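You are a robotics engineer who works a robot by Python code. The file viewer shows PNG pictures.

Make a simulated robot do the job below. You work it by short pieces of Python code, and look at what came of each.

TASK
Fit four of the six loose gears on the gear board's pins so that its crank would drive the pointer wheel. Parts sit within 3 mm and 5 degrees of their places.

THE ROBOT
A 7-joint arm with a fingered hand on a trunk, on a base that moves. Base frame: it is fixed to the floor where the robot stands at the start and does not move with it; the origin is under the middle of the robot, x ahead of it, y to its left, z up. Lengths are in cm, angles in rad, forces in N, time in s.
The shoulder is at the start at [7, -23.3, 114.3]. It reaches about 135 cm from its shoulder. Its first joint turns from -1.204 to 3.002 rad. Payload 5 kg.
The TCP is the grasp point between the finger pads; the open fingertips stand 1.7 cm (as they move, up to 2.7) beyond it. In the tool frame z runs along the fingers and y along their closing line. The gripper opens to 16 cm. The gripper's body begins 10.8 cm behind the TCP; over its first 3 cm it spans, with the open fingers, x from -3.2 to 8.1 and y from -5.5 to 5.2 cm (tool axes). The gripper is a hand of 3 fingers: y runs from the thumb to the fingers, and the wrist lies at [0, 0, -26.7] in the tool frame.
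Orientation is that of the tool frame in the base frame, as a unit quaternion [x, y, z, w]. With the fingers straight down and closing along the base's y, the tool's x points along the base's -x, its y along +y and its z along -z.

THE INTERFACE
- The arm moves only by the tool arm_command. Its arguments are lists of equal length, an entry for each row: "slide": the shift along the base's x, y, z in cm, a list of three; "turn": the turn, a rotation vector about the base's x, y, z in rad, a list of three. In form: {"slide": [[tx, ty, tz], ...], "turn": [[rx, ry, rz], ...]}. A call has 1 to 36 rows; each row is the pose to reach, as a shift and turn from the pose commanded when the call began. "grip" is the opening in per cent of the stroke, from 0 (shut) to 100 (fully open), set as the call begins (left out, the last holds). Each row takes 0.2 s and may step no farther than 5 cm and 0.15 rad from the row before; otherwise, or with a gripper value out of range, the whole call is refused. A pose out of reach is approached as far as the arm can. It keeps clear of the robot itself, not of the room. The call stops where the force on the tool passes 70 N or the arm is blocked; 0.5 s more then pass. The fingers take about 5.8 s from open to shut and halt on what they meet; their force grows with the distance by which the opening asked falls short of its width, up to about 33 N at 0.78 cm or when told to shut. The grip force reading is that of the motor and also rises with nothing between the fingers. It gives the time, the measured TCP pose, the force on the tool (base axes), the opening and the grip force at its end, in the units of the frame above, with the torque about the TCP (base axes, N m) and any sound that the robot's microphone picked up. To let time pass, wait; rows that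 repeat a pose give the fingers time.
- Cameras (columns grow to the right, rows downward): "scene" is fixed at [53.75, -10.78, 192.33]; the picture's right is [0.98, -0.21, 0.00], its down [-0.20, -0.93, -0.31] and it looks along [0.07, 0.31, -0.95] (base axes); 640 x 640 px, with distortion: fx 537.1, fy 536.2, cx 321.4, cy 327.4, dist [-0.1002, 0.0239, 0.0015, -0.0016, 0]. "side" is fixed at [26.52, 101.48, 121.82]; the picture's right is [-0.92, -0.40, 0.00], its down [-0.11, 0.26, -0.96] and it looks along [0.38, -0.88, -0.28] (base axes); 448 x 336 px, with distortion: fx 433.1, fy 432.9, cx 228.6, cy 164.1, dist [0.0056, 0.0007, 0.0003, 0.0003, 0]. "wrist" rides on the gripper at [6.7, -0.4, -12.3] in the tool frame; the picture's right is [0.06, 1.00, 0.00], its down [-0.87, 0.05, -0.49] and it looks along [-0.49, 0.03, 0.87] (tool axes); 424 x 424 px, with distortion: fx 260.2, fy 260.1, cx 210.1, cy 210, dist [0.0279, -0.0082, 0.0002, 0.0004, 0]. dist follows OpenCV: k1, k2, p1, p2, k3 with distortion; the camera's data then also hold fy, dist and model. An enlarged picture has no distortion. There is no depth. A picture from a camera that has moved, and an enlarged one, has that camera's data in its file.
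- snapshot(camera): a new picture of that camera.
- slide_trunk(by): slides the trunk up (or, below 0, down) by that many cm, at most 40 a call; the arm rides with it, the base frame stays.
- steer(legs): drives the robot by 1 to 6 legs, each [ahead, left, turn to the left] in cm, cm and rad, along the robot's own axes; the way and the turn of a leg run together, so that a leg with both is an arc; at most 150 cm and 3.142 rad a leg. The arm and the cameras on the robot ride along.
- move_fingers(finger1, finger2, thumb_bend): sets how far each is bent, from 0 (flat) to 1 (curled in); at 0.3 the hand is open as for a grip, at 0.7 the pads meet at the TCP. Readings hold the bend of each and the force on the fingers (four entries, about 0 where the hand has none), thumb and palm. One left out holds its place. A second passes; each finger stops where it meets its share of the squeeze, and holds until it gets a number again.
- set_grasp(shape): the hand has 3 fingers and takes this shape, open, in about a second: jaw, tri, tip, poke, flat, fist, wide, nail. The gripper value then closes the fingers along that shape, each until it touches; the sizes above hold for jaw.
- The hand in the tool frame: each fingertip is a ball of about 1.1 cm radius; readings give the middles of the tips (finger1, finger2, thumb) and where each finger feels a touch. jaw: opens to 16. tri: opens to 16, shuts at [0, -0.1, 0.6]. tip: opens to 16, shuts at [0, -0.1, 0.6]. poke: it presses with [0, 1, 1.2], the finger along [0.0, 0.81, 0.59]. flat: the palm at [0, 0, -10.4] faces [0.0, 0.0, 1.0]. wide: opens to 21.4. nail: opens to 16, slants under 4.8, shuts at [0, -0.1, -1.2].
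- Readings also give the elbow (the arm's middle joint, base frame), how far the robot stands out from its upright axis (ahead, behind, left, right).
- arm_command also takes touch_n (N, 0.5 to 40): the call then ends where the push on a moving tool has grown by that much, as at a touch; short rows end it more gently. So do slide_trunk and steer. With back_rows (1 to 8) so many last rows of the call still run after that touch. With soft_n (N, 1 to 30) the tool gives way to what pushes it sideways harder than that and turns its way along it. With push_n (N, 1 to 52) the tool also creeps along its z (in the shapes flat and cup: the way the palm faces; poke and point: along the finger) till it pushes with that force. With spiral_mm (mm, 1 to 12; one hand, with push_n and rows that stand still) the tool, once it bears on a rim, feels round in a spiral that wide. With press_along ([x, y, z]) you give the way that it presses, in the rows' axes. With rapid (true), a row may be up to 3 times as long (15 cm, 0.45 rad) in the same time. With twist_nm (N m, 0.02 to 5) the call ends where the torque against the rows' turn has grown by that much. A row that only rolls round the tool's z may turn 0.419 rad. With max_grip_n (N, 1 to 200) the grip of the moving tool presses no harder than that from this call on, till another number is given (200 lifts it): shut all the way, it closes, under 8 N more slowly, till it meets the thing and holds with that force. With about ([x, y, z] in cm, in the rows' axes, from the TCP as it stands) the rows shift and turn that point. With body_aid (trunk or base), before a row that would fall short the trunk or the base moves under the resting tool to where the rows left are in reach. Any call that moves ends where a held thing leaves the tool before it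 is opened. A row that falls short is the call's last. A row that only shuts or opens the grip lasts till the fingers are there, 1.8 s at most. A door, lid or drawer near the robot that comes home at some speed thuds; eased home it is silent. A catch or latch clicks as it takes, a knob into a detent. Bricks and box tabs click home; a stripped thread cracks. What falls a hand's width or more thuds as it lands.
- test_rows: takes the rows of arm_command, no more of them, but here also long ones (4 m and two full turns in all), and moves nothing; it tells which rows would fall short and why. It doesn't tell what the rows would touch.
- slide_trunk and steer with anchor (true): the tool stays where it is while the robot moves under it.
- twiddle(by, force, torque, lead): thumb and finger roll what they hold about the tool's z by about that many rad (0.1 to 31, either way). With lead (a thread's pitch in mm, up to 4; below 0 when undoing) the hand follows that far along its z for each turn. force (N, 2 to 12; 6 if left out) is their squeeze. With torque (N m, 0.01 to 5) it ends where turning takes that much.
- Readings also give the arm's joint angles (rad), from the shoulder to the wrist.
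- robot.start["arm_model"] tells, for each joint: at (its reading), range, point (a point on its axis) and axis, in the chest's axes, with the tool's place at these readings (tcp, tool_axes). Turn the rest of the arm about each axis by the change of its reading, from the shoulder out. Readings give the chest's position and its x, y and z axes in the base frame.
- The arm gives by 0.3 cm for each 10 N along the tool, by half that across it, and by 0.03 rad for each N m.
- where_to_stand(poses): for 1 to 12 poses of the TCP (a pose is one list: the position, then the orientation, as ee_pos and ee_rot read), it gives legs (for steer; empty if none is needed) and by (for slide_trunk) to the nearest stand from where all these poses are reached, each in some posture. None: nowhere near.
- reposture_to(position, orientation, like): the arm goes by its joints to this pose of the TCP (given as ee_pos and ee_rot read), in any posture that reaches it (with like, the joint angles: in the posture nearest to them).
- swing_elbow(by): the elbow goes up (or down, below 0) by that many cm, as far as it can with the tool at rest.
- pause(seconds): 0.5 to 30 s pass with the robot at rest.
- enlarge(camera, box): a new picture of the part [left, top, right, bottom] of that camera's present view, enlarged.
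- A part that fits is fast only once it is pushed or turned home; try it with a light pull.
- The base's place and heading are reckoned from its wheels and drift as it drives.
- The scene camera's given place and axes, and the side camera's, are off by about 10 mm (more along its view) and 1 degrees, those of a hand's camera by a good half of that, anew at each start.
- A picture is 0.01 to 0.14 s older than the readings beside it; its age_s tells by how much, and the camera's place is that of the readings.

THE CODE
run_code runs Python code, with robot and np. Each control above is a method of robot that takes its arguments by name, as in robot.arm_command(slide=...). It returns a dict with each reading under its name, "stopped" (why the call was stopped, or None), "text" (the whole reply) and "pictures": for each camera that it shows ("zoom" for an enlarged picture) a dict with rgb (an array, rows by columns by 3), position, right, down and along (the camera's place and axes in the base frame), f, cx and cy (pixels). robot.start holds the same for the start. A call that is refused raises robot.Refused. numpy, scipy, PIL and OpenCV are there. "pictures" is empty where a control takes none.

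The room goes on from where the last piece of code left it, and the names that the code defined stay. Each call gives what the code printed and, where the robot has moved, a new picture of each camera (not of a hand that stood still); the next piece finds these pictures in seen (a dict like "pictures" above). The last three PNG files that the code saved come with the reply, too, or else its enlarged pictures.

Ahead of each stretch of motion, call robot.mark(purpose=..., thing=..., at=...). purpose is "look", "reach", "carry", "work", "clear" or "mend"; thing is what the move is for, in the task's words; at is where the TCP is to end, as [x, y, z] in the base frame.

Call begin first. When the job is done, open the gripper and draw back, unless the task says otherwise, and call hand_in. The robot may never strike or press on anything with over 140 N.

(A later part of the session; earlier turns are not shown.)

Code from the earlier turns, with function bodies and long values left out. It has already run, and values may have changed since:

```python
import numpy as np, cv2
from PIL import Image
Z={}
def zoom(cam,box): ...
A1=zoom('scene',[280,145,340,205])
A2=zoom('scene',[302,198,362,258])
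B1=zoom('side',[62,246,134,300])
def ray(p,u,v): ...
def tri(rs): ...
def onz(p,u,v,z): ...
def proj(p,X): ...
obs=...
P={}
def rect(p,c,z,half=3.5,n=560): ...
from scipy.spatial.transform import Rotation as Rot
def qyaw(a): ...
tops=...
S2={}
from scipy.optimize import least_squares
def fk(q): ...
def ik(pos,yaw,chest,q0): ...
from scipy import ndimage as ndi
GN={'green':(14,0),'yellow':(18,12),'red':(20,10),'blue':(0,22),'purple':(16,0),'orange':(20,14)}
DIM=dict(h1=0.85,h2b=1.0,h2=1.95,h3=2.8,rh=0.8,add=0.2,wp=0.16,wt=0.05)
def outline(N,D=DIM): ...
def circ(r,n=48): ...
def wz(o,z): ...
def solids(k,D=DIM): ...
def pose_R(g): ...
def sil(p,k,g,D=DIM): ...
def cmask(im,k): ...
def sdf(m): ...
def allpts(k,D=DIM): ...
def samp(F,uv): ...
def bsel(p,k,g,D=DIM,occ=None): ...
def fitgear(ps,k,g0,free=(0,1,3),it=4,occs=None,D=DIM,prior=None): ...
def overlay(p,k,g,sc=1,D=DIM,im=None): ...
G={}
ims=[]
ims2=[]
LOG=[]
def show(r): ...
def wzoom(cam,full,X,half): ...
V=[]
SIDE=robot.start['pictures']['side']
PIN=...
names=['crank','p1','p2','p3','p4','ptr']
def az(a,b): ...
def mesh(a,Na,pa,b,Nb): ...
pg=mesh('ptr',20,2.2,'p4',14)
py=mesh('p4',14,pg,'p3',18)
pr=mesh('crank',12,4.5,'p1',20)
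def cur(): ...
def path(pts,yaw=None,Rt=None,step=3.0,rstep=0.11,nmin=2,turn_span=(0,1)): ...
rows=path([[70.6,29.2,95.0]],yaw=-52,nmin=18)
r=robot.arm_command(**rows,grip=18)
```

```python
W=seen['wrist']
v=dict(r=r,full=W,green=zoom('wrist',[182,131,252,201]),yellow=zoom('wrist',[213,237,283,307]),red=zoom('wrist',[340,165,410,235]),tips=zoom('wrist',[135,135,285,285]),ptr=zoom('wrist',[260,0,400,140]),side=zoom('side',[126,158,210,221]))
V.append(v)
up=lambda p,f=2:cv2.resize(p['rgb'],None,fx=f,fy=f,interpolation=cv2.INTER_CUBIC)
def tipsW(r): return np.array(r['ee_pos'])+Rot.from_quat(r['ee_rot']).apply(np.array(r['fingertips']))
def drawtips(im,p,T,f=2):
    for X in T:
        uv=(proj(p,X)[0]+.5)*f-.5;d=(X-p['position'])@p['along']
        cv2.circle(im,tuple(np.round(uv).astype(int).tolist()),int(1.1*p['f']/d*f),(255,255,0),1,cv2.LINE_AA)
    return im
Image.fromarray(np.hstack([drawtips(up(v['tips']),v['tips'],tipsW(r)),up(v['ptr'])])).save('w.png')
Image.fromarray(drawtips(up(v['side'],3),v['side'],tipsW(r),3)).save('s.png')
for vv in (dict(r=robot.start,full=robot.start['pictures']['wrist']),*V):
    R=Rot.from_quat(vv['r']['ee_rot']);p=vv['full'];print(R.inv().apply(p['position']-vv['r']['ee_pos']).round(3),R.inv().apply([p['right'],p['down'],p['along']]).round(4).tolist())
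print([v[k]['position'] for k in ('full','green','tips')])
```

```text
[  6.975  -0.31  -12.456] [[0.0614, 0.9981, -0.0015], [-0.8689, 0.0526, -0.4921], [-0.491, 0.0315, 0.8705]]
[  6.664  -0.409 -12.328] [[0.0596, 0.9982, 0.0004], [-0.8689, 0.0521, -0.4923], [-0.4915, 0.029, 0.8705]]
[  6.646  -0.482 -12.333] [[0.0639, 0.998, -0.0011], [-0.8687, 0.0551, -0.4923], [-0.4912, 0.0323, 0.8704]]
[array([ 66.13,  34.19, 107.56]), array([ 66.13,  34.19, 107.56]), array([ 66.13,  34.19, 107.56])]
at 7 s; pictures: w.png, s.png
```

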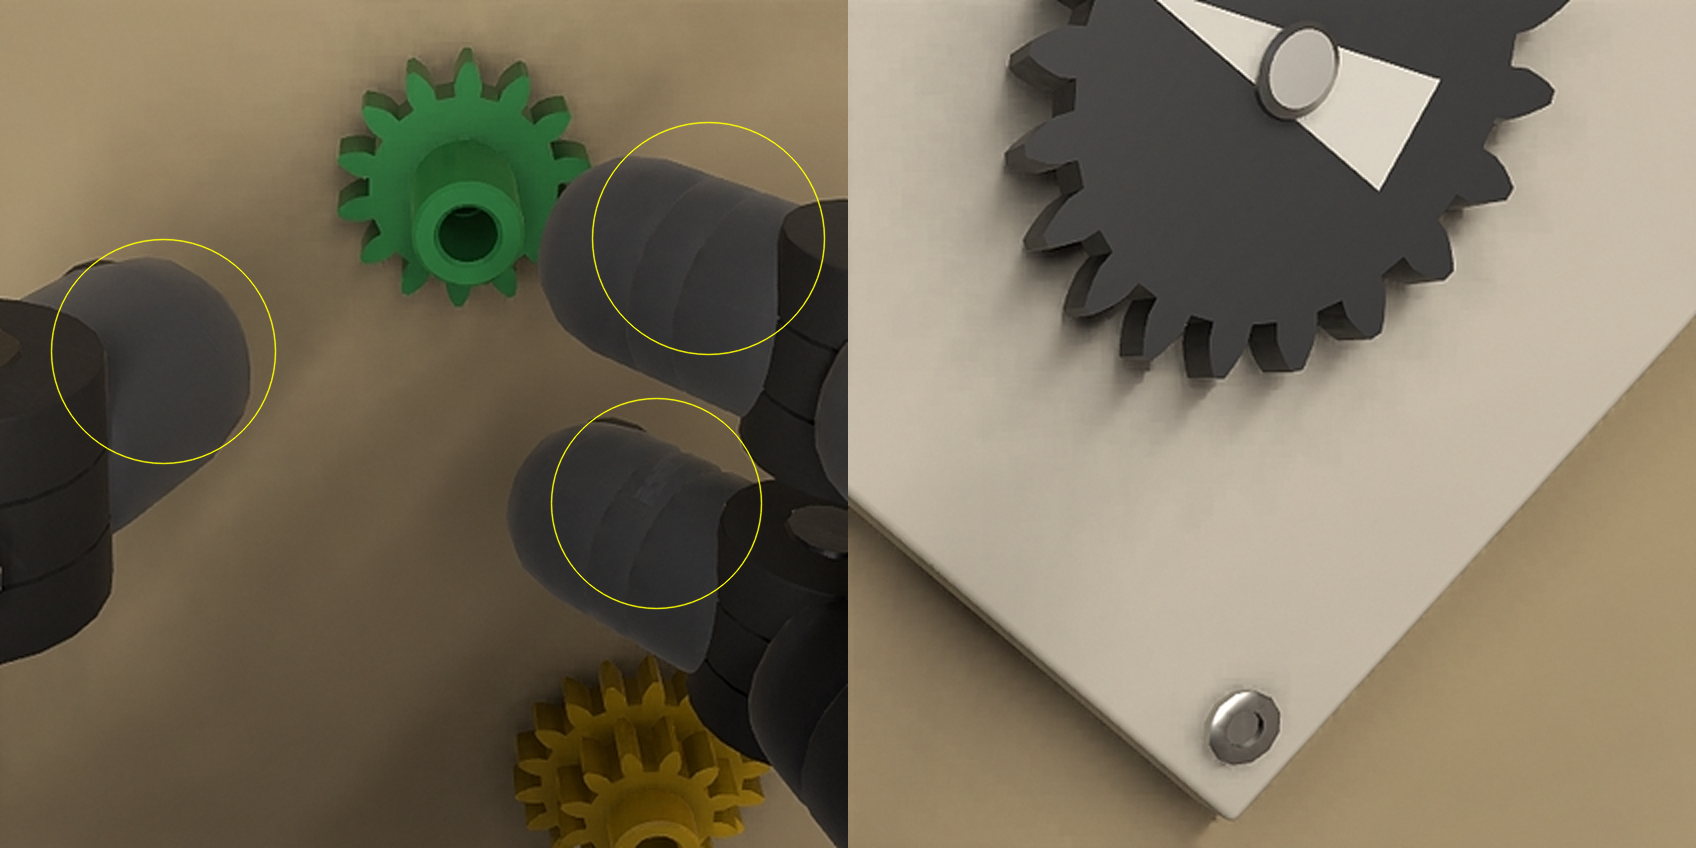

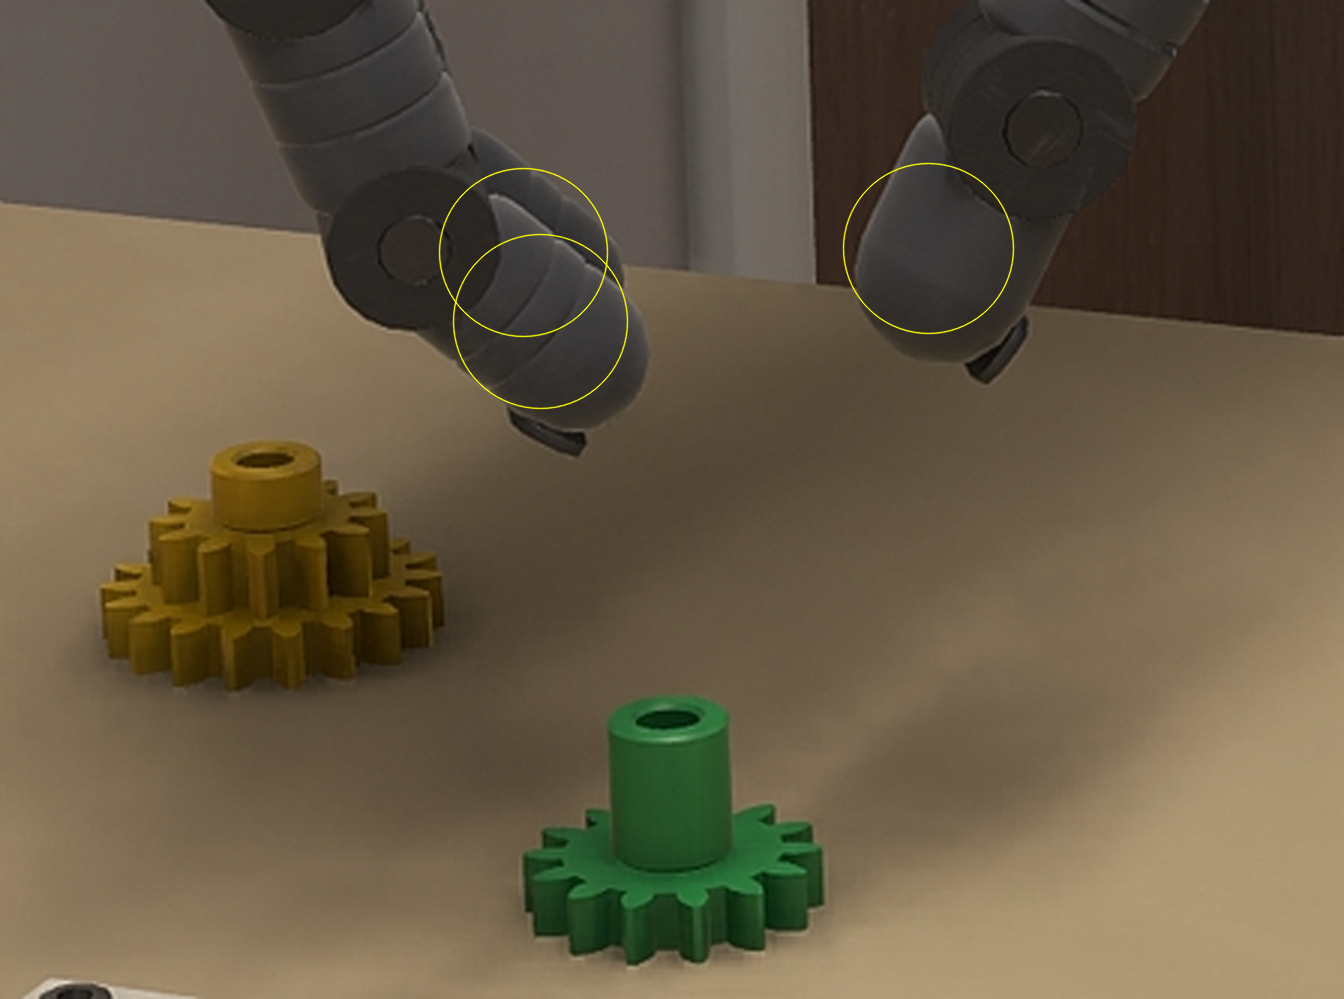

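```python
import copy
def orth(p):
    M=np.array([p['right'],p['down'],p['along']],float).T;U,_,Vt=np.linalg.svd(M);return U@Vt
def cam(p,kind,X,vi=None):
    M=orth(p);pos=np.array(p['position'],float);c=X['c_'+kind]
    pos=pos+M@c[:3];M=M@Rot.from_rotvec(c[3:]).as_matrix()
    if vi is not None and kind=='wrist' and 'n%d'%vi in X:
        n=X['n%d'%vi];pos=pos+n[:3];M=Rot.from_rotvec(n[3:]).as_matrix()@M
    q=dict(p);q.update(position=pos,right=M[:,0],down=M[:,1],along=M[:,2]);return q
X={'c_scene':np.zeros(6),'c_side':np.zeros(6),'c_wrist':np.zeros(6),'zt':np.array([85.7]),'zp':np.array([89.7]),'zs':np.array([87.3]),'zc':np.array([88.3]),'tipd':np.array([.1,.1,1.0,1.1])}
for k in GN:
    c=onz(Z[k],*tops[k],88.5);X[k]=np.array([c[0],c[1],G[k][3] if k in G else 0])
for k in ('p1','p2','p3','p4','ptr'): X[k]=PIN[k][:2].copy()
for k in ('s1','s2','s3','s4'): X[k]=P[k][:2].copy()
PRI={'c_scene':(np.zeros(6),np.array([1,1,1.5,.017,.017,.017])),'c_side':(np.zeros(6),np.array([1,1,1.5,.017,.017,.017])),'c_wrist':(np.zeros(6),np.array([.5,.5,.7,.01,.01,.01])),'tipd':(np.array([.1,.1,1.,1.1]),np.array([.08,.08,.05,.05]))}
for k in ('purple','orange'): PRI[k]=(X[k].copy(),np.array([100,100,1.]))
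def addview(i): X['n%d'%i]=np.zeros(6);PRI['n%d'%i]=(np.zeros(6),np.array([.04]*3+[.0015]*3))
def pt(X,k):
    if k in GN: return np.r_[X[k][:2],X['zt']+DIM['h3']]
    return np.r_[X[k],X['zc'] if k=='ptr' else X['zp'] if k[0]=='p' else X['zs']]
def gpose(X,k): return np.r_[X[k][:2],X['zt'],X[k][2],0,0]
PO=[];SO=[];TO=[]
for k,o in obs.items():
    kk=k[:2] if k.endswith('top') else k
    if kk in X:
        sg=.7 if kk[0]=='s' else 1.5
        PO+= [(kk,'scene',None,o[0][0],np.array(o[0][1:]),sg),(kk,'side',None,o[1][0],np.array(o[1][1:]),sg)]
PO.append(('orange','scene',None,Z['orange'],np.array(tops['orange']),1.5))
addview(0);addview(1)
PO+=[('green','wrist',1,v['tips'],np.array([469,232])/2,.7),('ptr','wrist',1,v['ptr'],np.array([1302-848,68])/2,1),('s3','wrist',1,v['ptr'],np.array([1245-848,727])/2,1)]
def edgepts(p,c,rad,a0,a1,n=12,w=6):
    im=cv2.GaussianBlur(p['rgb'].astype(np.float32),(0,0),1.0);out=[]
    for a in np.radians(np.linspace(a0,a1,n)):
        t=np.arange(rad-w,rad+w,.25);uv=np.array(c)+np.outer(t,[np.cos(a),np.sin(a)])
        val=np.stack([samp(im[...,j],uv) for j in range(3)],1);val=np.c_[val*.5,2*(val[:,0]-val[:,2])]
        gr=np.linalg.norm(val[4:]-val[:-4],axis=1);out.append(uv[np.argmax(gr)+2])
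    return np.array(out)
TO+=[(0,'wrist',1,v['tips'],edgepts(v['tips'],(321,130),51,130,280)),(1,'wrist',1,v['tips'],edgepts(v['tips'],(301,259),47,130,255)),(2,'wrist',1,v['tips'],edgepts(v['tips'],(68,185),56,-90,40)),
     (0,'side',1,v['side'],edgepts(v['side'],(568/3,352/3),27,-35,70,w=4)),(2,'side',1,v['side'],edgepts(v['side'],(942/3,278/3),28.5,80,180,w=4))]
def tipc(X,vi,j):
    r=V[vi]['r'];t=np.array(r['fingertips'][j],float);t[0]=(1.5,-1.5,0)[j]
    d=np.array([0,-.8,.6])*X['tipd'][0] if j<2 else np.array([0,.5,.87])*X['tipd'][1]
    return np.array(r['ee_pos'])+Rot.from_quat(r['ee_rot']).apply(t+d),X['tipd'][2+(j==2)]
def resid(X,parts=False):
    R=[];nm=[]
    for k,(m,sg) in PRI.items(): R.append((X[k]-m)/sg);nm.append(('pri',k))
    for k,kind,vi,p,uv,sg in PO: R.append((proj(cam(p,kind,X,vi),pt(X,k))[0]-uv)/sg);nm.append(('pt',k,kind,vi))
    for j,kind,vi,p,E in TO:
        q=cam(p,kind,X,vi);c,rad=tipc(X,vi,j)
        d=q['along']+np.outer((E[:,0]-q['cx'])/q['f'],q['right'])+np.outer((E[:,1]-q['cy'])/q['f'],q['down']);d/=np.linalg.norm(d,axis=1)[:,None]
        R.append((np.linalg.norm(np.cross(c-q['position'],d),axis=1)-rad)/.12);nm.append(('tip',j,kind,vi))
    for o in SO:
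        g=gpose(X,o['k']);R.append(samp(o['F'],proj(cam(o['p'],o['kind'],X,o['vi']),o['pts']@pose_R(g).T+g[:3]))/o['sg']);R[-1]=np.tanh(R[-1]*2)/2;nm.append(('sil',o['k'],o['kind'],o['vi']))
    return list(zip(nm,R)) if parts else np.concatenate(R)
def solve(verbose=True):
    keys=list(X);sz=np.cumsum([0]+[len(X[k]) for k in keys])
    un=lambda x:{k:x[sz[i]:sz[i+1]] for i,k in enumerate(keys)}
    r_=least_squares(lambda x:resid(un(x)),np.concatenate([X[k] for k in keys]),x_scale='jac',loss='soft_l1',f_scale=2,max_nfev=40)
    X.update(un(r_.x));sd=un(np.sqrt(np.diag(np.linalg.pinv(r_.jac.T@r_.jac))))
    if verbose:
        for k in keys: print(k,X[k].round(3),sd[k].round(3))
        print([(n,round(float(np.sqrt(np.mean(x**2))),2)) for n,x in resid(X,True) if np.sqrt(np.mean(x**2))>.8 or n[0]=='sil'])
solve()
```

```text
code12:60: RuntimeWarning: invalid value encountered in sqrt
  X.update(un(r_.x));sd=un(np.sqrt(np.diag(np.linalg.pinv(r_.jac.T@r_.jac))))
c_scene [-0.381 -0.483  0.057 -0.002  0.013  0.001] [0.648 0.619 1.036 0.005 0.006 0.006]
c_side [-0.578  0.493  0.664  0.009  0.003 -0.003] [0.543 0.171 0.844 0.002 0.006 0.003]
c_wrist [ 0.295 -0.101 -0.691  0.001  0.006 -0.001] [0.132 0.147 0.184 0.009 0.007 0.005]
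zt [85.942] [0.091]
zp [89.748] [0.088]
zs [87.438] [0.102]
zc [88.378] [0.099]
tipd [0.14  0.079 1.012 1.105] [0.06  0.061 0.036 0.039]
green [ 71.813  29.332 337.3  ] [0.07  0.077 0.   ]
yellow [  82.459   22.832 1816.978] [0.151 0.122   nan]
red [  85.627   35.927 1039.547] [0.173 0.131 0.   ]
blue [  54.003   41.315 -417.362] [0.175 0.19    nan]
purple [52.766 58.531 -0.   ] [0.242 0.325 1.   ]
orange [50.441 78.905 -0.   ] [0.35  0.526 1.   ]
p1 [68.149 56.498] [0.173 0.275]
p2 [66.877 52.737] [0.155 0.242]
p3 [69.06  49.133] [0.134 0.207]
p4 [67.789 45.367] [0.116 0.177]
ptr [69.968 41.755] [0.096 0.145]
s1 [60.617 63.332] [0.227 0.35 ]
s2 [72.238 64.6  ] [0.221 0.35 ]
s3 [75.18  37.714] [0.1   0.114]
s4 [63.561 36.452] [0.099 0.126]
n0 [-0. -0. -0. -0.  0.  0.] [0.04  0.04  0.04  0.001 0.002 0.001]
n1 [ 0.     0.002  0.001  0.    -0.     0.   ] [0.04  0.04  0.04  0.001 0.001 0.001]
[]
at 7 s; pictures: none, as the robot has not moved
```

```python
for k in G: X[k][2]=G[k][3]
def occm(p,k):
    f=cv2.GaussianBlur(p['rgb'].astype(np.float32),(0,0),1.0)+4;r_,g_,b_=f[...,0],f[...,1],f[...,2]
    m=(r_<1.2*b_)&(g_<1.15*b_)&(b_<1.22*r_)&(f.max(2)<135)
    m=cv2.morphologyEx(m.astype(np.uint8),cv2.MORPH_OPEN,np.ones((7,7),np.uint8))
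    return cv2.dilate(m,np.ones((13,13),np.uint8))>0
def addsil(k,kind,vi,p): 
    SO.append(dict(k=k,kind=kind,vi=vi,p=p,F=sdf(cmask(p['rgb'],k)),occ=occm(p,k) if vi is not None else None))
def resel():
    for o in SO:
        q=cam(o['p'],o['kind'],X,o['vi']);g=gpose(X,o['k'])
        pts=allpts(o['k'])[bsel(q,o['k'],g,occ=o['occ'])]
        d=samp(o['F'],proj(q,pts@pose_R(g).T+g[:3]));o['pts']=pts[np.abs(d)<14];o['sg']=0.8*np.sqrt(max(len(o['pts']),20));o['err']=np.median(np.abs(d)).round(2)
for k in G: addsil(k,'scene',None,Z[k]);addsil(k,'side',None,S2[k])
for k in ('green','yellow','red'): addsil(k,'wrist',1,V[1][k])
resel();solve(False);resel()
def ov(o,n=424): 
    im=overlay(cam(o['p'],o['kind'],X,o['vi']),o['k'],gpose(X,o['k']));return cv2.resize(im,(n,n),interpolation=cv2.INTER_AREA)
addsil('yellow','wrist',0,V[0]['yellow']);im0=ov(SO[-1])
for _ in range(2): resel();solve(_==1)
resel();print([(o['k'],o['kind'],o['err']) for o in SO])
Image.fromarray(np.vstack([np.hstack([ov(o) for o in SO[-4:]]),np.hstack([ov(SO[0]),ov(SO[1]),ov(SO[5]),im0])])).save('o.png')
```

```text
c_scene [-0.097 -0.585 -0.965 -0.004  0.01  -0.003] [0.448 0.409 0.279 0.004 0.004 0.004]
c_side [-0.122  0.358 -0.01   0.008 -0.002 -0.006] [0.36  0.115 0.26  0.001 0.004 0.002]
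c_wrist [ 0.163 -0.058 -0.698  0.006  0.017 -0.005] [0.085 0.079 0.11  0.004 0.004 0.004]
zt [85.896] [0.066]
zp [89.714] [0.07]
zs [87.38] [0.073]
zc [88.33] [0.078]
tipd [0.129 0.079 1.007 1.108] [0.057 0.06  0.036 0.038]
green [7.1878e+01 2.9341e+01 3.6000e-02] [0.05  0.057 0.009]
yellow [82.656 22.82   1.578] [0.063 0.065 0.007]
red [85.775 36.063  1.489] [0.065 0.069 0.007]
blue [53.816 41.335  1.542] [0.08  0.119 0.007]
purple [52.493 58.677 -0.   ] [0.132 0.152 1.   ]
orange [50.038 79.204  0.   ] [0.209 0.225 1.   ]
p1 [68.02  56.707] [0.12  0.108]
p2 [66.758 52.909] [0.107 0.102]
p3 [68.978 49.287] [0.095 0.091]
p4 [67.716 45.485] [0.083 0.087]
ptr [69.931 41.855] [0.069 0.078]
s1 [60.388 63.554] [0.147 0.142]
s2 [72.099 64.894] [0.152 0.124]
s3 [75.21  37.821] [0.062 0.062]
s4 [63.497 36.473] [0.067 0.089]
n0 [-0.018  0.009 -0.004  0.     0.001  0.   ] [0.04  0.038 0.039 0.001 0.001 0.001]
n1 [ 0.004 -0.018  0.006 -0.    -0.    -0.   ] [0.039 0.039 0.039 0.001 0.001 0.001]
[(('pri', 'c_wrist'), 0.87), (('pt', 'green', 'wrist', 1), 1.61), (('sil', 'green', 'scene', None), 0.15), (('sil', 'green', 'side', None), 0.12), (('sil', 'yellow', 'scene', None), 0.11), (('sil', 'yellow', 'side', None), 0.11), (('sil', 'red', 'scene', None), 0.1), (('sil', 'red', 'side', None), 0.1), (('sil', 'blue', 'scene', None), 0.12), (('sil', 'blue', 'side', None), 0.12), (('sil', 'green', 'wrist', 1), 0.22), (('sil', 'yellow', 'wrist', 1), 0.12), (('sil', 'red', 'wrist', 1), 0.14), (('sil', 'yellow', 'wrist', 0), 0.14)]
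[('green', 'scene', np.float64(1.05)), ('green', 'side', np.float64(1.36)), ('yellow', 'scene', np.float64(0.8)), ('yellow', 'side', np.float64(0.81)), ('red', 'scene', np.float64(0.57)), ('red', 'side', np.float64(0.5)), ('blue', 'scene', np.float64(0.85)), ('blue', 'side', np.float64(1.31)), ('green', 'wrist', np.float64(2.0)), ('yellow', 'wrist', np.float64(0.67)), ('red', 'wrist', np.float64(1.38)), ('yellow', 'wrist', np.float64(1.11))]
at 7 s; pictures: o.png
```

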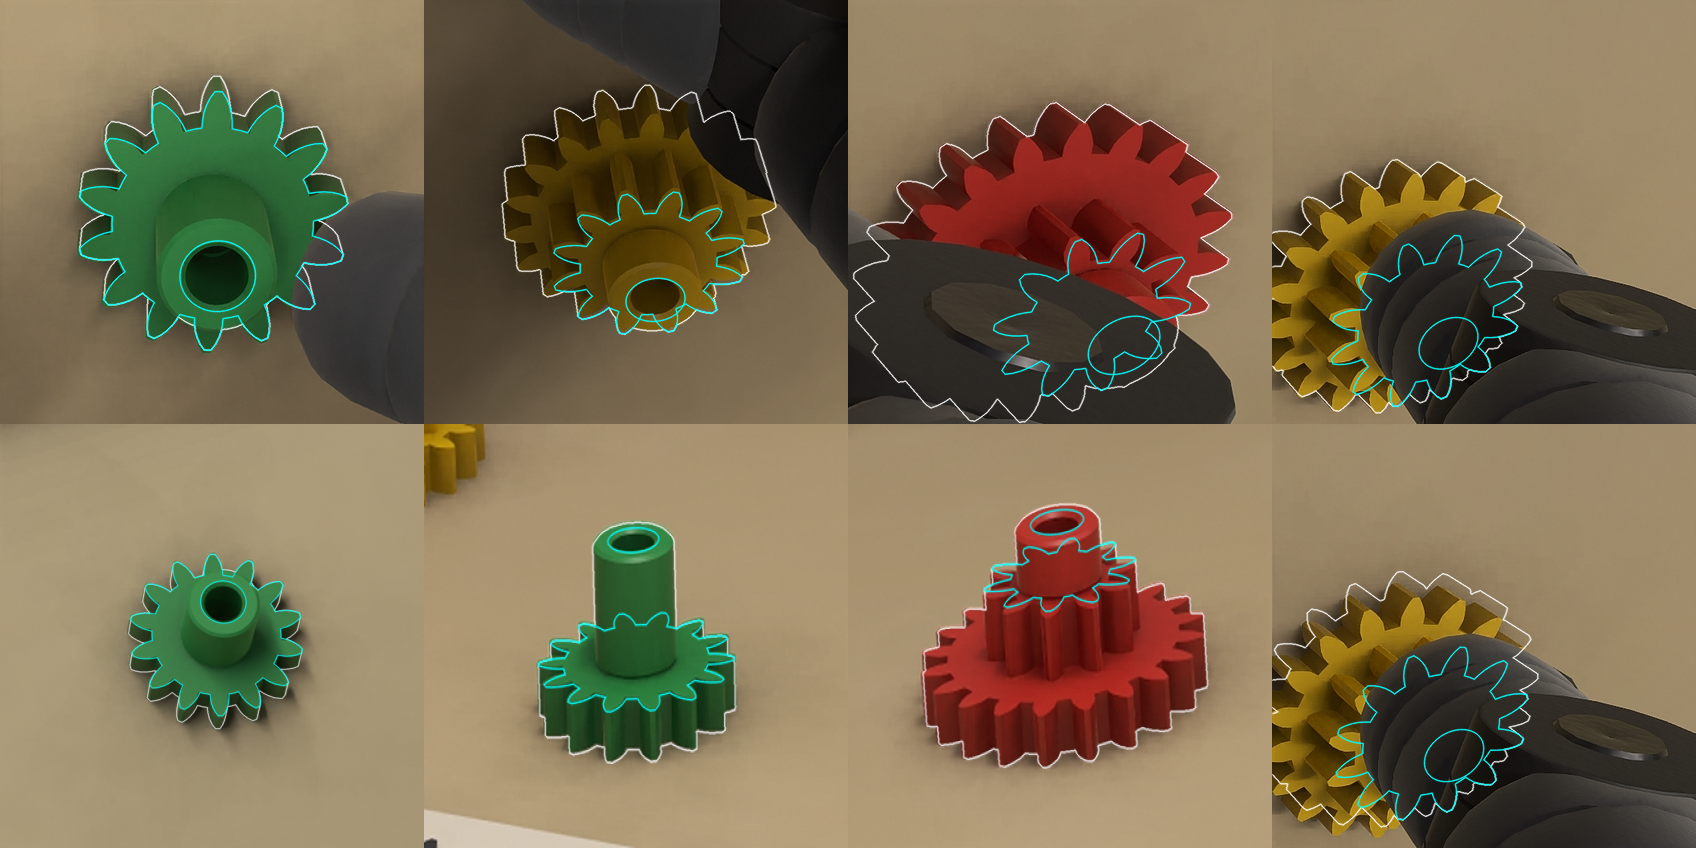

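```python
cA1=cam(A1,'scene',X);cB1=cam(B1,'side',X)
def refresh():
    for k in ('p1','p2','p3','p4','ptr'): PIN[k]=pt(X,k)
    PIN['crank']=onz(cam(A1,'scene',X),248,300.5,X['zc'][0]-.15)
refresh()
for k in ('p2base','p3base','p4base','knob'):
    o=obs[k];print(k,tri([ray(cam(o[0][0],'scene',X),*o[0][1:]),ray(cam(o[1][0],'side',X),*o[1][1:])]))
KN=tri([ray(cA1,214,80),ray(cB1,95,77.5)])[0]
print('arm end',tri([ray(cA1,251,243),ray(cB1,345/2,256/2)]),PIN['crank'],np.linalg.norm((PIN['crank']-PIN['p1'])[:2]))
ZB=87.33
def cyl_d(Pn,c,r_,z0,z1):
    dr=np.hypot(*(Pn[:,:2]-c[:2]).T)-r_;dz=np.maximum(z0-Pn[:,2],Pn[:,2]-z1)
    return np.where((dr>0)&(dz>0),np.hypot(dr,dz),np.maximum(dr,dz))
def clearance(c,yaw,yf,yt,zf,obst,op=0.5):
    R=Rot.from_quat(qyaw(yaw));best=(9,None)
    for o_ in (0,op):
        pts=[];rad=[]
        for x in (1.5,-1.5):
            for t in np.linspace(0,1,7): pts+=[[x,yf+o_+1.9*t,-1.7*t],[x,yf+o_+1.9+1.5*t,-1.7-3.5*t]];rad+=[1.1+.3*(t>.8),1.3]
        for t in np.linspace(0,1,7): pts+=[[0,-yt-o_-1.25*t,-.1-2.3*t],[0,-yt-o_-1.25-2*t,-2.4-3*t]];rad+=[1.2+.3*(t>.8),1.4]
        Wd=R.apply(pts)+[c[0],c[1],zf]
        for nm,*a in obst:
            d=(cyl_d(Wd,*a)-rad).min()
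            if d<best[0]: best=(round(float(d),2),nm)
    return best
base=[('shaft',PIN['crank'],.6,ZB,91),('arm',PIN['crank'],.8,90.3,91.1),('knob',KN,.7,90.3,KN[2]),('ptr',PIN['ptr'],.4,ZB,88.35)]
pin=lambda k:(k,PIN[k],.4,ZB,89.7)
hub=lambda k:(k+'hub',PIN[k],.8,ZB,ZB+2.72)
upg=lambda k,r_:(k+'up',PIN[k],r_,ZB,ZB+1.9)
cases={'green':('p4',1.17,2.0,2.3,[pin('p3'),pin('p2')]),'yellow':('p3',2.3,2.85,2.1,[hub('p4'),pin('p2'),pin('p1')]),'red':('p1',1.97,2.6,2.1,[pin('p2'),hub('p3')]),'blue':('p2',3.7,4.1,1.8,[hub('p1'),hub('p3'),hub('p4'),upg('p1',1.45),upg('p3',1.7),('rl',PIN['p1'],2.7,ZB,ZB+.8),('yl',PIN['p3'],2.45,ZB,ZB+.8)])}
for k,(p_,yf,yt,zf,ob) in cases.items():
    print(k,[(y,)+clearance(PIN[p_],y,yf,yt,ZB+zf,ob+base) for y in range(-90,131,10)])
```

```text
p2base (array([66.7407321 , 52.95305257, 87.28963799]), [np.float64(0.010459772249408255), np.float64(0.010459772249439846)])
p3base (array([68.97517999, 49.29780107, 87.31137205]), [np.float64(0.006456032987605517), np.float64(0.0064560329876267)])
p4base (array([67.7022053 , 45.49270624, 87.31620096]), [np.float64(0.0012093466743600474), np.float64(0.0012093466743494775)])
knob (array([65.70260634, 62.1256384 , 93.34540996]), [np.float64(0.0031722283275297126), np.float64(0.0031722283275430144)])
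arm end (array([65.94489107, 59.72173829, 90.8417612 ]), [np.float64(0.015284479220477452), np.float64(0.015284479220473459)]) [65.91322015 60.12498583 88.17986321] 4.014706564971872
green [(-90, 0.8, 'p3'), (-80, 0.54, 'p3'), (-70, 0.23, 'p3'), (-60, -0.03, 'p3'), (-50, -0.12, 'p3'), (-40, -0.05, 'p3'), (-30, 0.06, 'p3'), (-20, 0.39, 'p3'), (-10, 0.15, 'p3'), (0, -0.04, 'p3'), (10, -0.12, 'p3'), (20, -0.08, 'p3'), (30, 0.14, 'p3'), (40, 0.43, 'p3'), (50, 0.73, 'p3'), (60, 0.95, 'p3'), (70, 1.22, 'p3'), (80, 1.52, 'p3'), (90, 1.85, 'p3'), (100, 1.93, 'p3'), (110, 1.54, 'p3'), (120, 1.11, 'p3'), (130, 0.66, 'p3')]
yellow [(-90, 2.08, 'p2'), (-80, 1.65, 'p4hub'), (-70, 1.16, 'p4hub'), (-60, 0.66, 'p4hub'), (-50, 0.1, 'p4hub'), (-40, -0.51, 'p4hub'), (-30, -1.11, 'p4hub'), (-20, -1.34, 'p4hub'), (-10, -1.29, 'p4hub'), (0, -0.71, 'p4hub'), (10, -0.78, 'p2'), (20, -0.45, 'p2'), (30, 0.12, 'p2'), (40, -0.28, 'p2'), (50, -0.73, 'p2'), (60, -0.74, 'p2'), (70, -0.34, 'p2'), (80, 0.18, 'p2'), (90, 0.62, 'p2'), (100, 0.16, 'p4hub'), (110, -0.25, 'p4hub'), (120, -0.74, 'p4hub'), (130, -1.23, 'p4hub')]
red [(-90, 1.47, 'arm'), (-80, 1.98, 'arm'), (-70, 1.54, 'p2'), (-60, 1.06, 'p2'), (-50, 0.51, 'p2'), (-40, -0.05, 'p2'), (-30, -0.55, 'p2'), (-20, -0.83, 'p2'), (-10, -0.91, 'arm'), (0, -1.58, 'arm'), (10, -1.65, 'arm'), (20, -1.5, 'arm'), (30, -1.04, 'knob'), (40, -1.44, 'knob'), (50, -1.65, 'arm'), (60, -1.65, 'arm'), (70, -1.13, 'arm'), (80, -0.46, 'arm'), (90, 0.12, 'arm'), (100, 0.52, 'p2'), (110, 0.14, 'p2'), (120, -0.32, 'p2'), (130, -0.7, 'p2')]
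blue [(-90, -0.21, 'p3up'), (-80, -0.1, 'rl'), (-70, -0.51, 'p1up'), (-60, -1.19, 'p1up'), (-50, -1.23, 'p1hub'), (-40, -1.87, 'p1hub'), (-30, -1.2, 'p1up'), (-20, -1.15, 'p1up'), (-10, -1.2, 'p1up'), (0, -1.64, 'p1hub'), (10, -1.46, 'p1hub'), (20, -1.22, 'arm'), (30, -1.81, 'p3hub'), (40, -1.36, 'p3hub'), (50, -1.2, 'p3up'), (60, -0.84, 'p3up'), (70, -0.14, 'p3up'), (80, 0.27, 'yl'), (90, 0.77, 'yl'), (100, 0.62, 'rl'), (110, 0.18, 'rl'), (120, -0.09, 'rl'), (130, -0.44, 'p1up')]
at 7 s; pictures: none, as the robot has not moved
```

```python
def RY(y): return Rot.from_quat(qyaw(y))
print(robot.test_rows(**path([[*PIN['p4'][:2],90.3]],yaw=-76))['text'])
yaw=-67
tgt=np.r_[X['green'][:2],X['zt'][0]+2.3+.6]-RY(yaw).apply([0,.36,0]);print(tgt)
robot.mark(purpose='reach',thing='green gear',at=tgt.round(2).tolist())
r=robot.arm_command(**path([tgt+[0,0,2.5],tgt],yaw=yaw,step=1.0,turn_span=(0,.7)),touch_n=5);show(r)
def grab(r,c,**extra):
    W=r['pictures'].get('wrist') or robot.snapshot(camera='wrist')['pictures']['wrist']
    v=dict(r=r,full=W,tips=zoom('wrist',[125,120,295,290]),side=wzoom('side',cam(SIDE,'side',X),c,32));V.append(v);addview(len(V)-1);return v
def look(v,name='v.png'):
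    a=up(v['tips']);b=cv2.resize(v['side']['rgb'],(1140,848),interpolation=cv2.INTER_CUBIC);Image.fromarray(np.hstack([a,b])).save(name)
v=grab(r,tgt-[0,0,.8]);look(v)
```

```text
every row is in reach
fingertips at the last pose, as now bent (base frame): [[69.8, 47.5, 89.7], [70.5, 44.6, 89.7], [65.2, 44.8, 89.8]]
[71.54660532 29.2004384  88.79603941]
{'stopped': None, 'time_s': 10.4, 'ee_pos': [71.6, 29.22, 88.8], 'ee_rot': [0.552, 0.834, 0.0, -0.001], 'ft_force': [0.4, -0.3, -0.1], 'torque': [0.0, -0.01, 0.02], 'gripper_width': 2.82, 'gripper_force': 0.0, 'finger forces': [0.1, 0.0, 0.0, 0.0, 0.0, 0.1], 'fingertips': [[1.53, 2.53, 0.59], [-1.45, 2.46, 0.61], [0.05, -2.6, 0.51]], 'joint angles': [2.073, 0.408, -2.037, 1.897, -1.187, 0.353, 2.615]}
{"joints allow a turn about the tool's z of": [0.349, -5.76]}
at 10 s; pictures: scene, wrist, side, v.png
```

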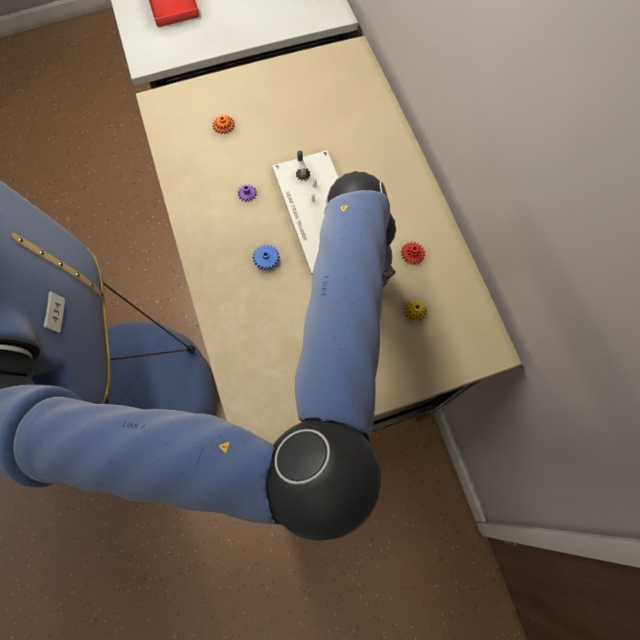

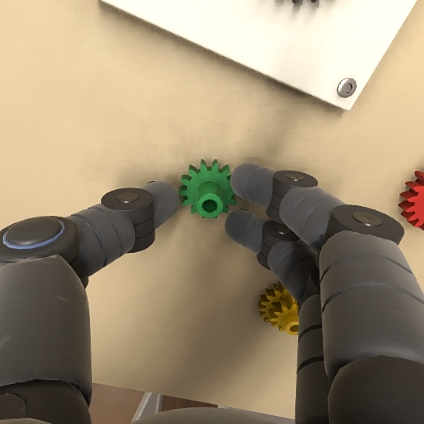

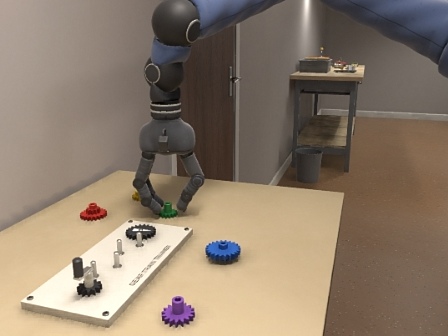

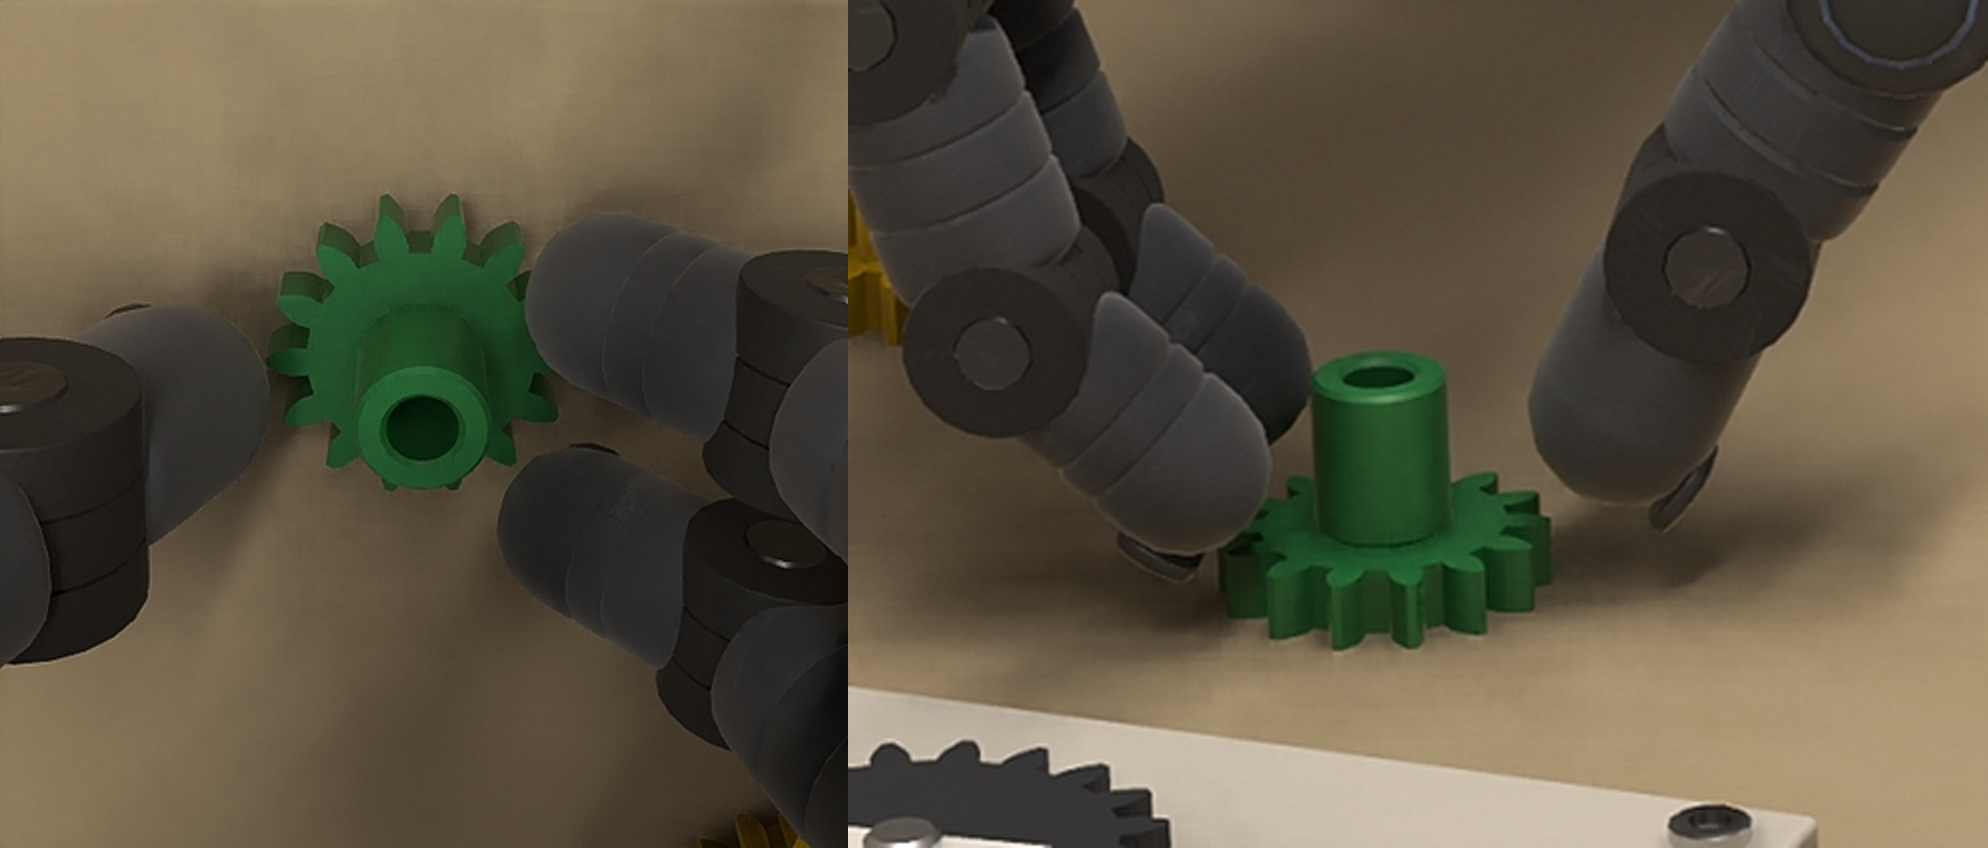

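```python
def autotips(vi,kind,p,spec,w=6):
    q=cam(p,kind,X,vi)
    for j,(a0,a1) in spec.items():
        c,rad=tipc(X,vi,j);d=(c-q['position'])@q['along']
        TO.append((j,kind,vi,p,edgepts(p,proj(q,c)[0],rad*q['f']/d,a0,a1,w=w)))
vi=len(V)-1
v['green']=zoom('wrist',[170,150,250,230]);v['yellow']=zoom('wrist',[245,272,315,342]);v['red']=zoom('wrist',[354,165,424,235])
for k in ('green','yellow','red'): addsil(k,'wrist',vi,v[k])
autotips(vi,'side',v['side'],{0:(-60,20),2:(85,200)},w=5)
for _ in range(2): resel();solve(_==1)
def intool(r,Pn): return Rot.from_quat(r['ee_rot']).inv().apply(np.array(Pn)-r['ee_pos'])
print('hub top in tool',intool(r,pt(X,'green')))
```

```text
c_scene [-0.064 -0.601 -1.    -0.004  0.01  -0.005] [0.44  0.381 0.259 0.003 0.004 0.004]
c_side [ 0.002  0.349  0.011  0.008 -0.003 -0.007] [0.34  0.111 0.234 0.001 0.004 0.002]
c_wrist [ 0.121 -0.066 -0.724  0.004  0.018 -0.005] [0.075 0.056 0.091 0.003 0.003 0.003]
zt [85.886] [0.053]
zp [89.706] [0.059]
zs [87.37] [0.061]
zc [88.322] [0.067]
tipd [0.134 0.081 1.006 1.106] [0.052 0.055 0.034 0.037]
green [7.1898e+01 2.9329e+01 3.7000e-02] [0.042 0.047 0.007]
yellow [82.688 22.826  1.579] [0.051 0.055 0.007]
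red [85.791 36.07   1.49 ] [0.054 0.058 0.006]
blue [53.813 41.3    1.543] [0.072 0.11  0.007]
purple [52.467 58.639 -0.   ] [0.123 0.14  1.   ]
orange [49.986 79.16  -0.   ] [0.196 0.206 1.   ]
p1 [68.    56.693] [0.113 0.096]
p2 [66.742 52.893] [0.1   0.091]
p3 [68.968 49.274] [0.089 0.081]
p4 [67.711 45.47 ] [0.077 0.078]
ptr [69.928 41.847] [0.063 0.066]
s1 [60.357 63.528] [0.139 0.129]
s2 [72.07  64.886] [0.144 0.109]
s3 [75.216 37.819] [0.055 0.052]
s4 [63.504 36.452] [0.06 0.08]
n0 [-0.019  0.007 -0.007  0.     0.001  0.   ] [0.04  0.038 0.039 0.001 0.001 0.001]
n1 [ 0.023 -0.008 -0.024  0.     0.     0.   ] [0.034 0.033 0.036 0.001 0.001 0.001]
n2 [-0.018 -0.005  0.035 -0.001 -0.    -0.   ] [0.034 0.033 0.037 0.001 0.001 0.001]
[(('pri', 'c_wrist'), 0.89), (('pt', 'green', 'wrist', 1), 1.9), (('sil', 'green', 'scene', None), 0.15), (('sil', 'green', 'side', None), 0.11), (('sil', 'yellow', 'scene', None), 0.11), (('sil', 'yellow', 'side', None), 0.11), (('sil', 'red', 'scene', None), 0.1), (('sil', 'red', 'side', None), 0.1), (('sil', 'blue', 'scene', None), 0.12), (('sil', 'blue', 'side', None), 0.12), (('sil', 'green', 'wrist', 1), 0.21), (('sil', 'yellow', 'wrist', 1), 0.13), (('sil', 'red', 'wrist', 1), 0.15), (('sil', 'yellow', 'wrist', 0), 0.14), (('sil', 'green', 'wrist', 2), 0.17), (('sil', 'yellow', 'wrist', 2), 0.21), (('sil', 'red', 'wrist', 2), 0.17)]
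hub top in tool [-0.01613676  0.31694627  0.19339364]
at 10 s; pictures: 053_zoom.png, 054_zoom.png, 055_zoom.png
```

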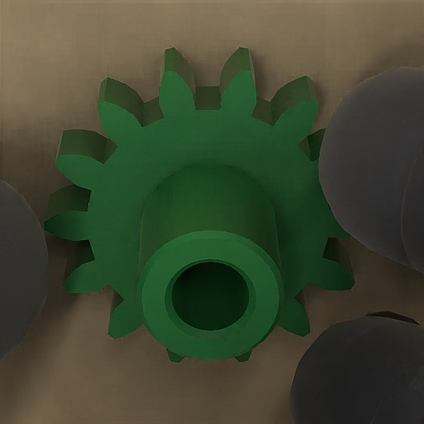

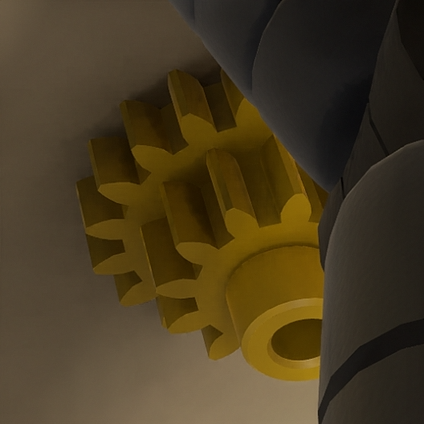

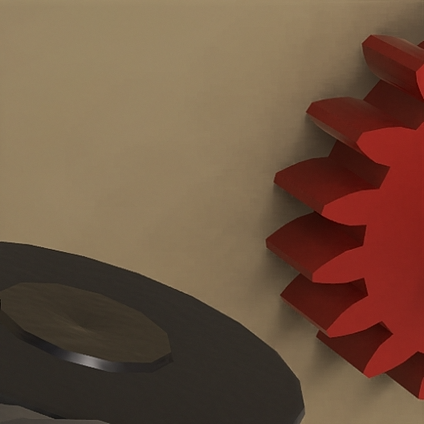

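```python
Z3=[0,0,0]
r=robot.arm_command(slide=[Z3],turn=[Z3],grip=0,max_grip_n=12);show(r);print(r['text'])
v=grab(r,tgt-[0,0,.8]);look(v)
```

```text
{'stopped': None, 'time_s': 12.2, 'ee_pos': [71.59, 29.23, 88.82], 'ee_rot': [0.552, 0.834, 0.0, -0.001], 'ft_force': [-0.2, -1.1, 0.7], 'torque': [0.0, -0.01, 0.0], 'gripper_width': 0.38, 'gripper_force': 12.0, 'finger forces': [5.0, 6.0, 0.1, 0.0, 9.5, 0.0], 'fingertips': [[1.49, 0.96, 0.63], [-1.42, 1.12, 0.65], [-0.05, -1.33, 0.43]], 'joint angles': [2.073, 0.41, -2.037, 1.897, -1.187, 0.353, 2.615]}
{'mean force': [0.28, 0.07, 0.02], 'touch': [[0.75, 0.62, 0.44], [-0.78, 0.71, 0.62], [0.02, -0.37, 0.49]], "joints allow a turn about the tool's z of": [0.349, -5.76]}
time_s: 12.2
ee_pos: [71.59, 29.23, 88.82]
ee_rot: [0.552, 0.834, 0.0, -0.001]
ft_force: [-0.2, -1.1, 0.7]
mean force: [0.28, 0.07, 0.02]
torque: [0.0, -0.01, 0.0]
gripper_width: 0.38
gripper_force: 12.0
shape: jaw
bend: [0.71, 0.7, 0.69]
finger forces: [5.0, 6.0, 0.1, 0.0, 9.5, 0.0]
fingertips: [[1.49, 0.96, 0.63], [-1.42, 1.12, 0.65], [-0.05, -1.33, 0.43]]
touch: [[0.75, 0.62, 0.44], [-0.78, 0.71, 0.62], [0.02, -0.37, 0.49]]
joint angles: [2.073, 0.41, -2.037, 1.897, -1.187, 0.353, 2.615]
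elbow: [54.08, -7.98, 138.17]
joints allow a turn about the tool's z of: [0.349, -5.76]
trunk travel left (down, up): [-53.3, 40.7]
robot x, y, heading: [0.11, 34.84, -0.003]
stands out: [78.6, 28.0, 28.0, 51.9]
chest position: [0.54, 34.59, 114.18]
chest axes: [[1.0, -0.0029, -0.0047], [0.003, 1.0, 0.0028], [0.0047, -0.0028, 1.0]]
at 12 s; pictures: scene, wrist, side, v.png
```

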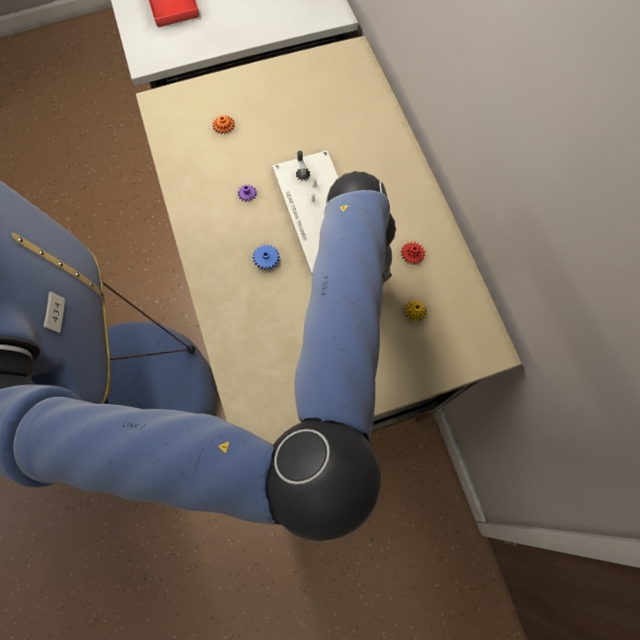

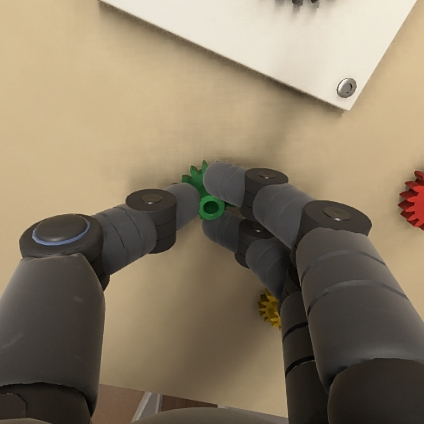

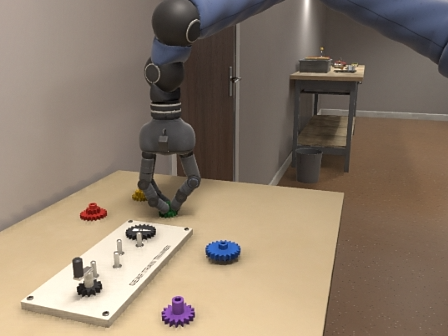

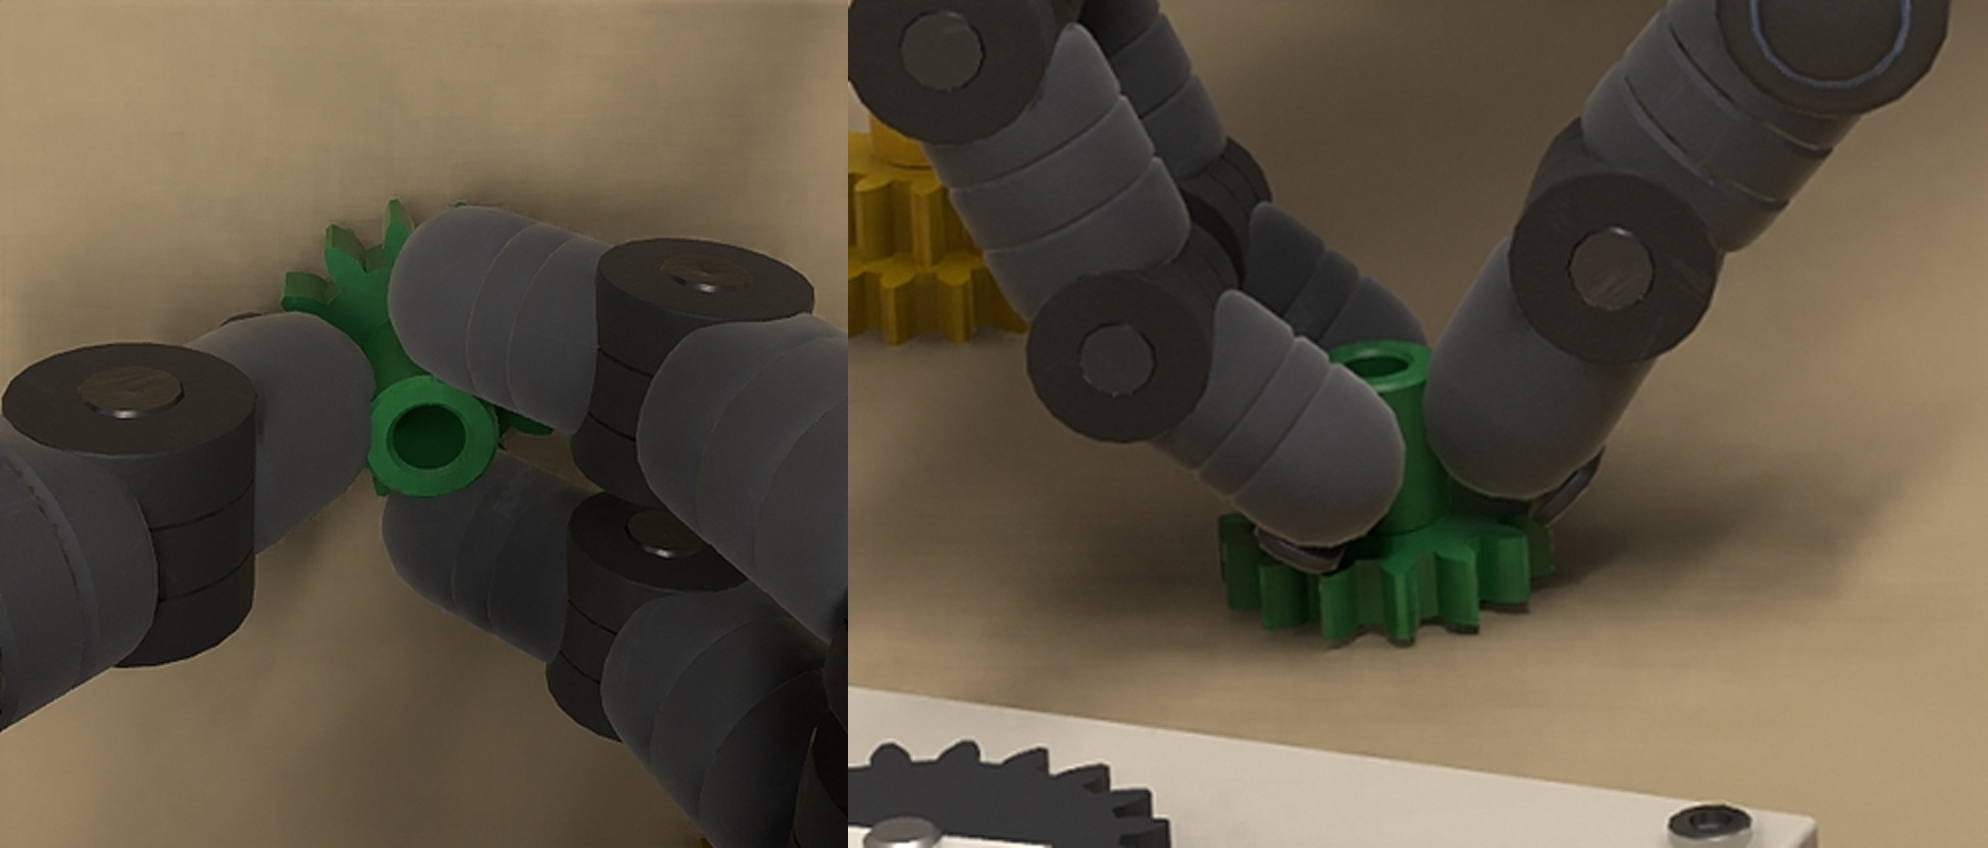

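```python
yaw=-71
p0,_=cur()
tgt=np.r_[X['p4'],93.45]-RY(yaw).apply([-.05,.38,0])
robot.mark(purpose='carry',thing='green gear',at=[*tgt[:2].round(2).tolist(),90.2])
r=robot.arm_command(**path([p0+[0,0,6],tgt+[0,0,1.5],tgt],yaw=yaw,step=2.5,turn_span=(.2,.9)));show(r)
v=grab(r,np.r_[X['p4'],90.5]);v['g']=zoom('wrist',[170,135,260,225]);look(v)
```

```text
{'stopped': None, 'time_s': 15.1, 'ee_pos': [67.32, 45.24, 93.38], 'ee_rot': [0.582, 0.813, -0.001, 0.002], 'ft_force': [0.3, 0.1, -0.2], 'torque': [-0.01, -0.02, 0.05], 'gripper_width': 0.38, 'gripper_force': 11.6, 'finger forces': [5.0, 6.0, 0.0, 0.0, 9.5, 0.0], 'fingertips': [[1.49, 0.96, 0.63], [-1.42, 1.12, 0.65], [-0.05, -1.33, 0.43]], 'joint angles': [2.087, 0.176, -1.901, 1.833, -1.216, 0.424, 2.885]}
{'touch': [[0.69, 0.53, 0.47], [-0.82, 0.68, 0.61], [-0.01, -0.43, 0.49]], "joints allow a turn about the tool's z of": [0.175, -6.109]}
at 15 s; pictures: scene, wrist, side, v.png
```

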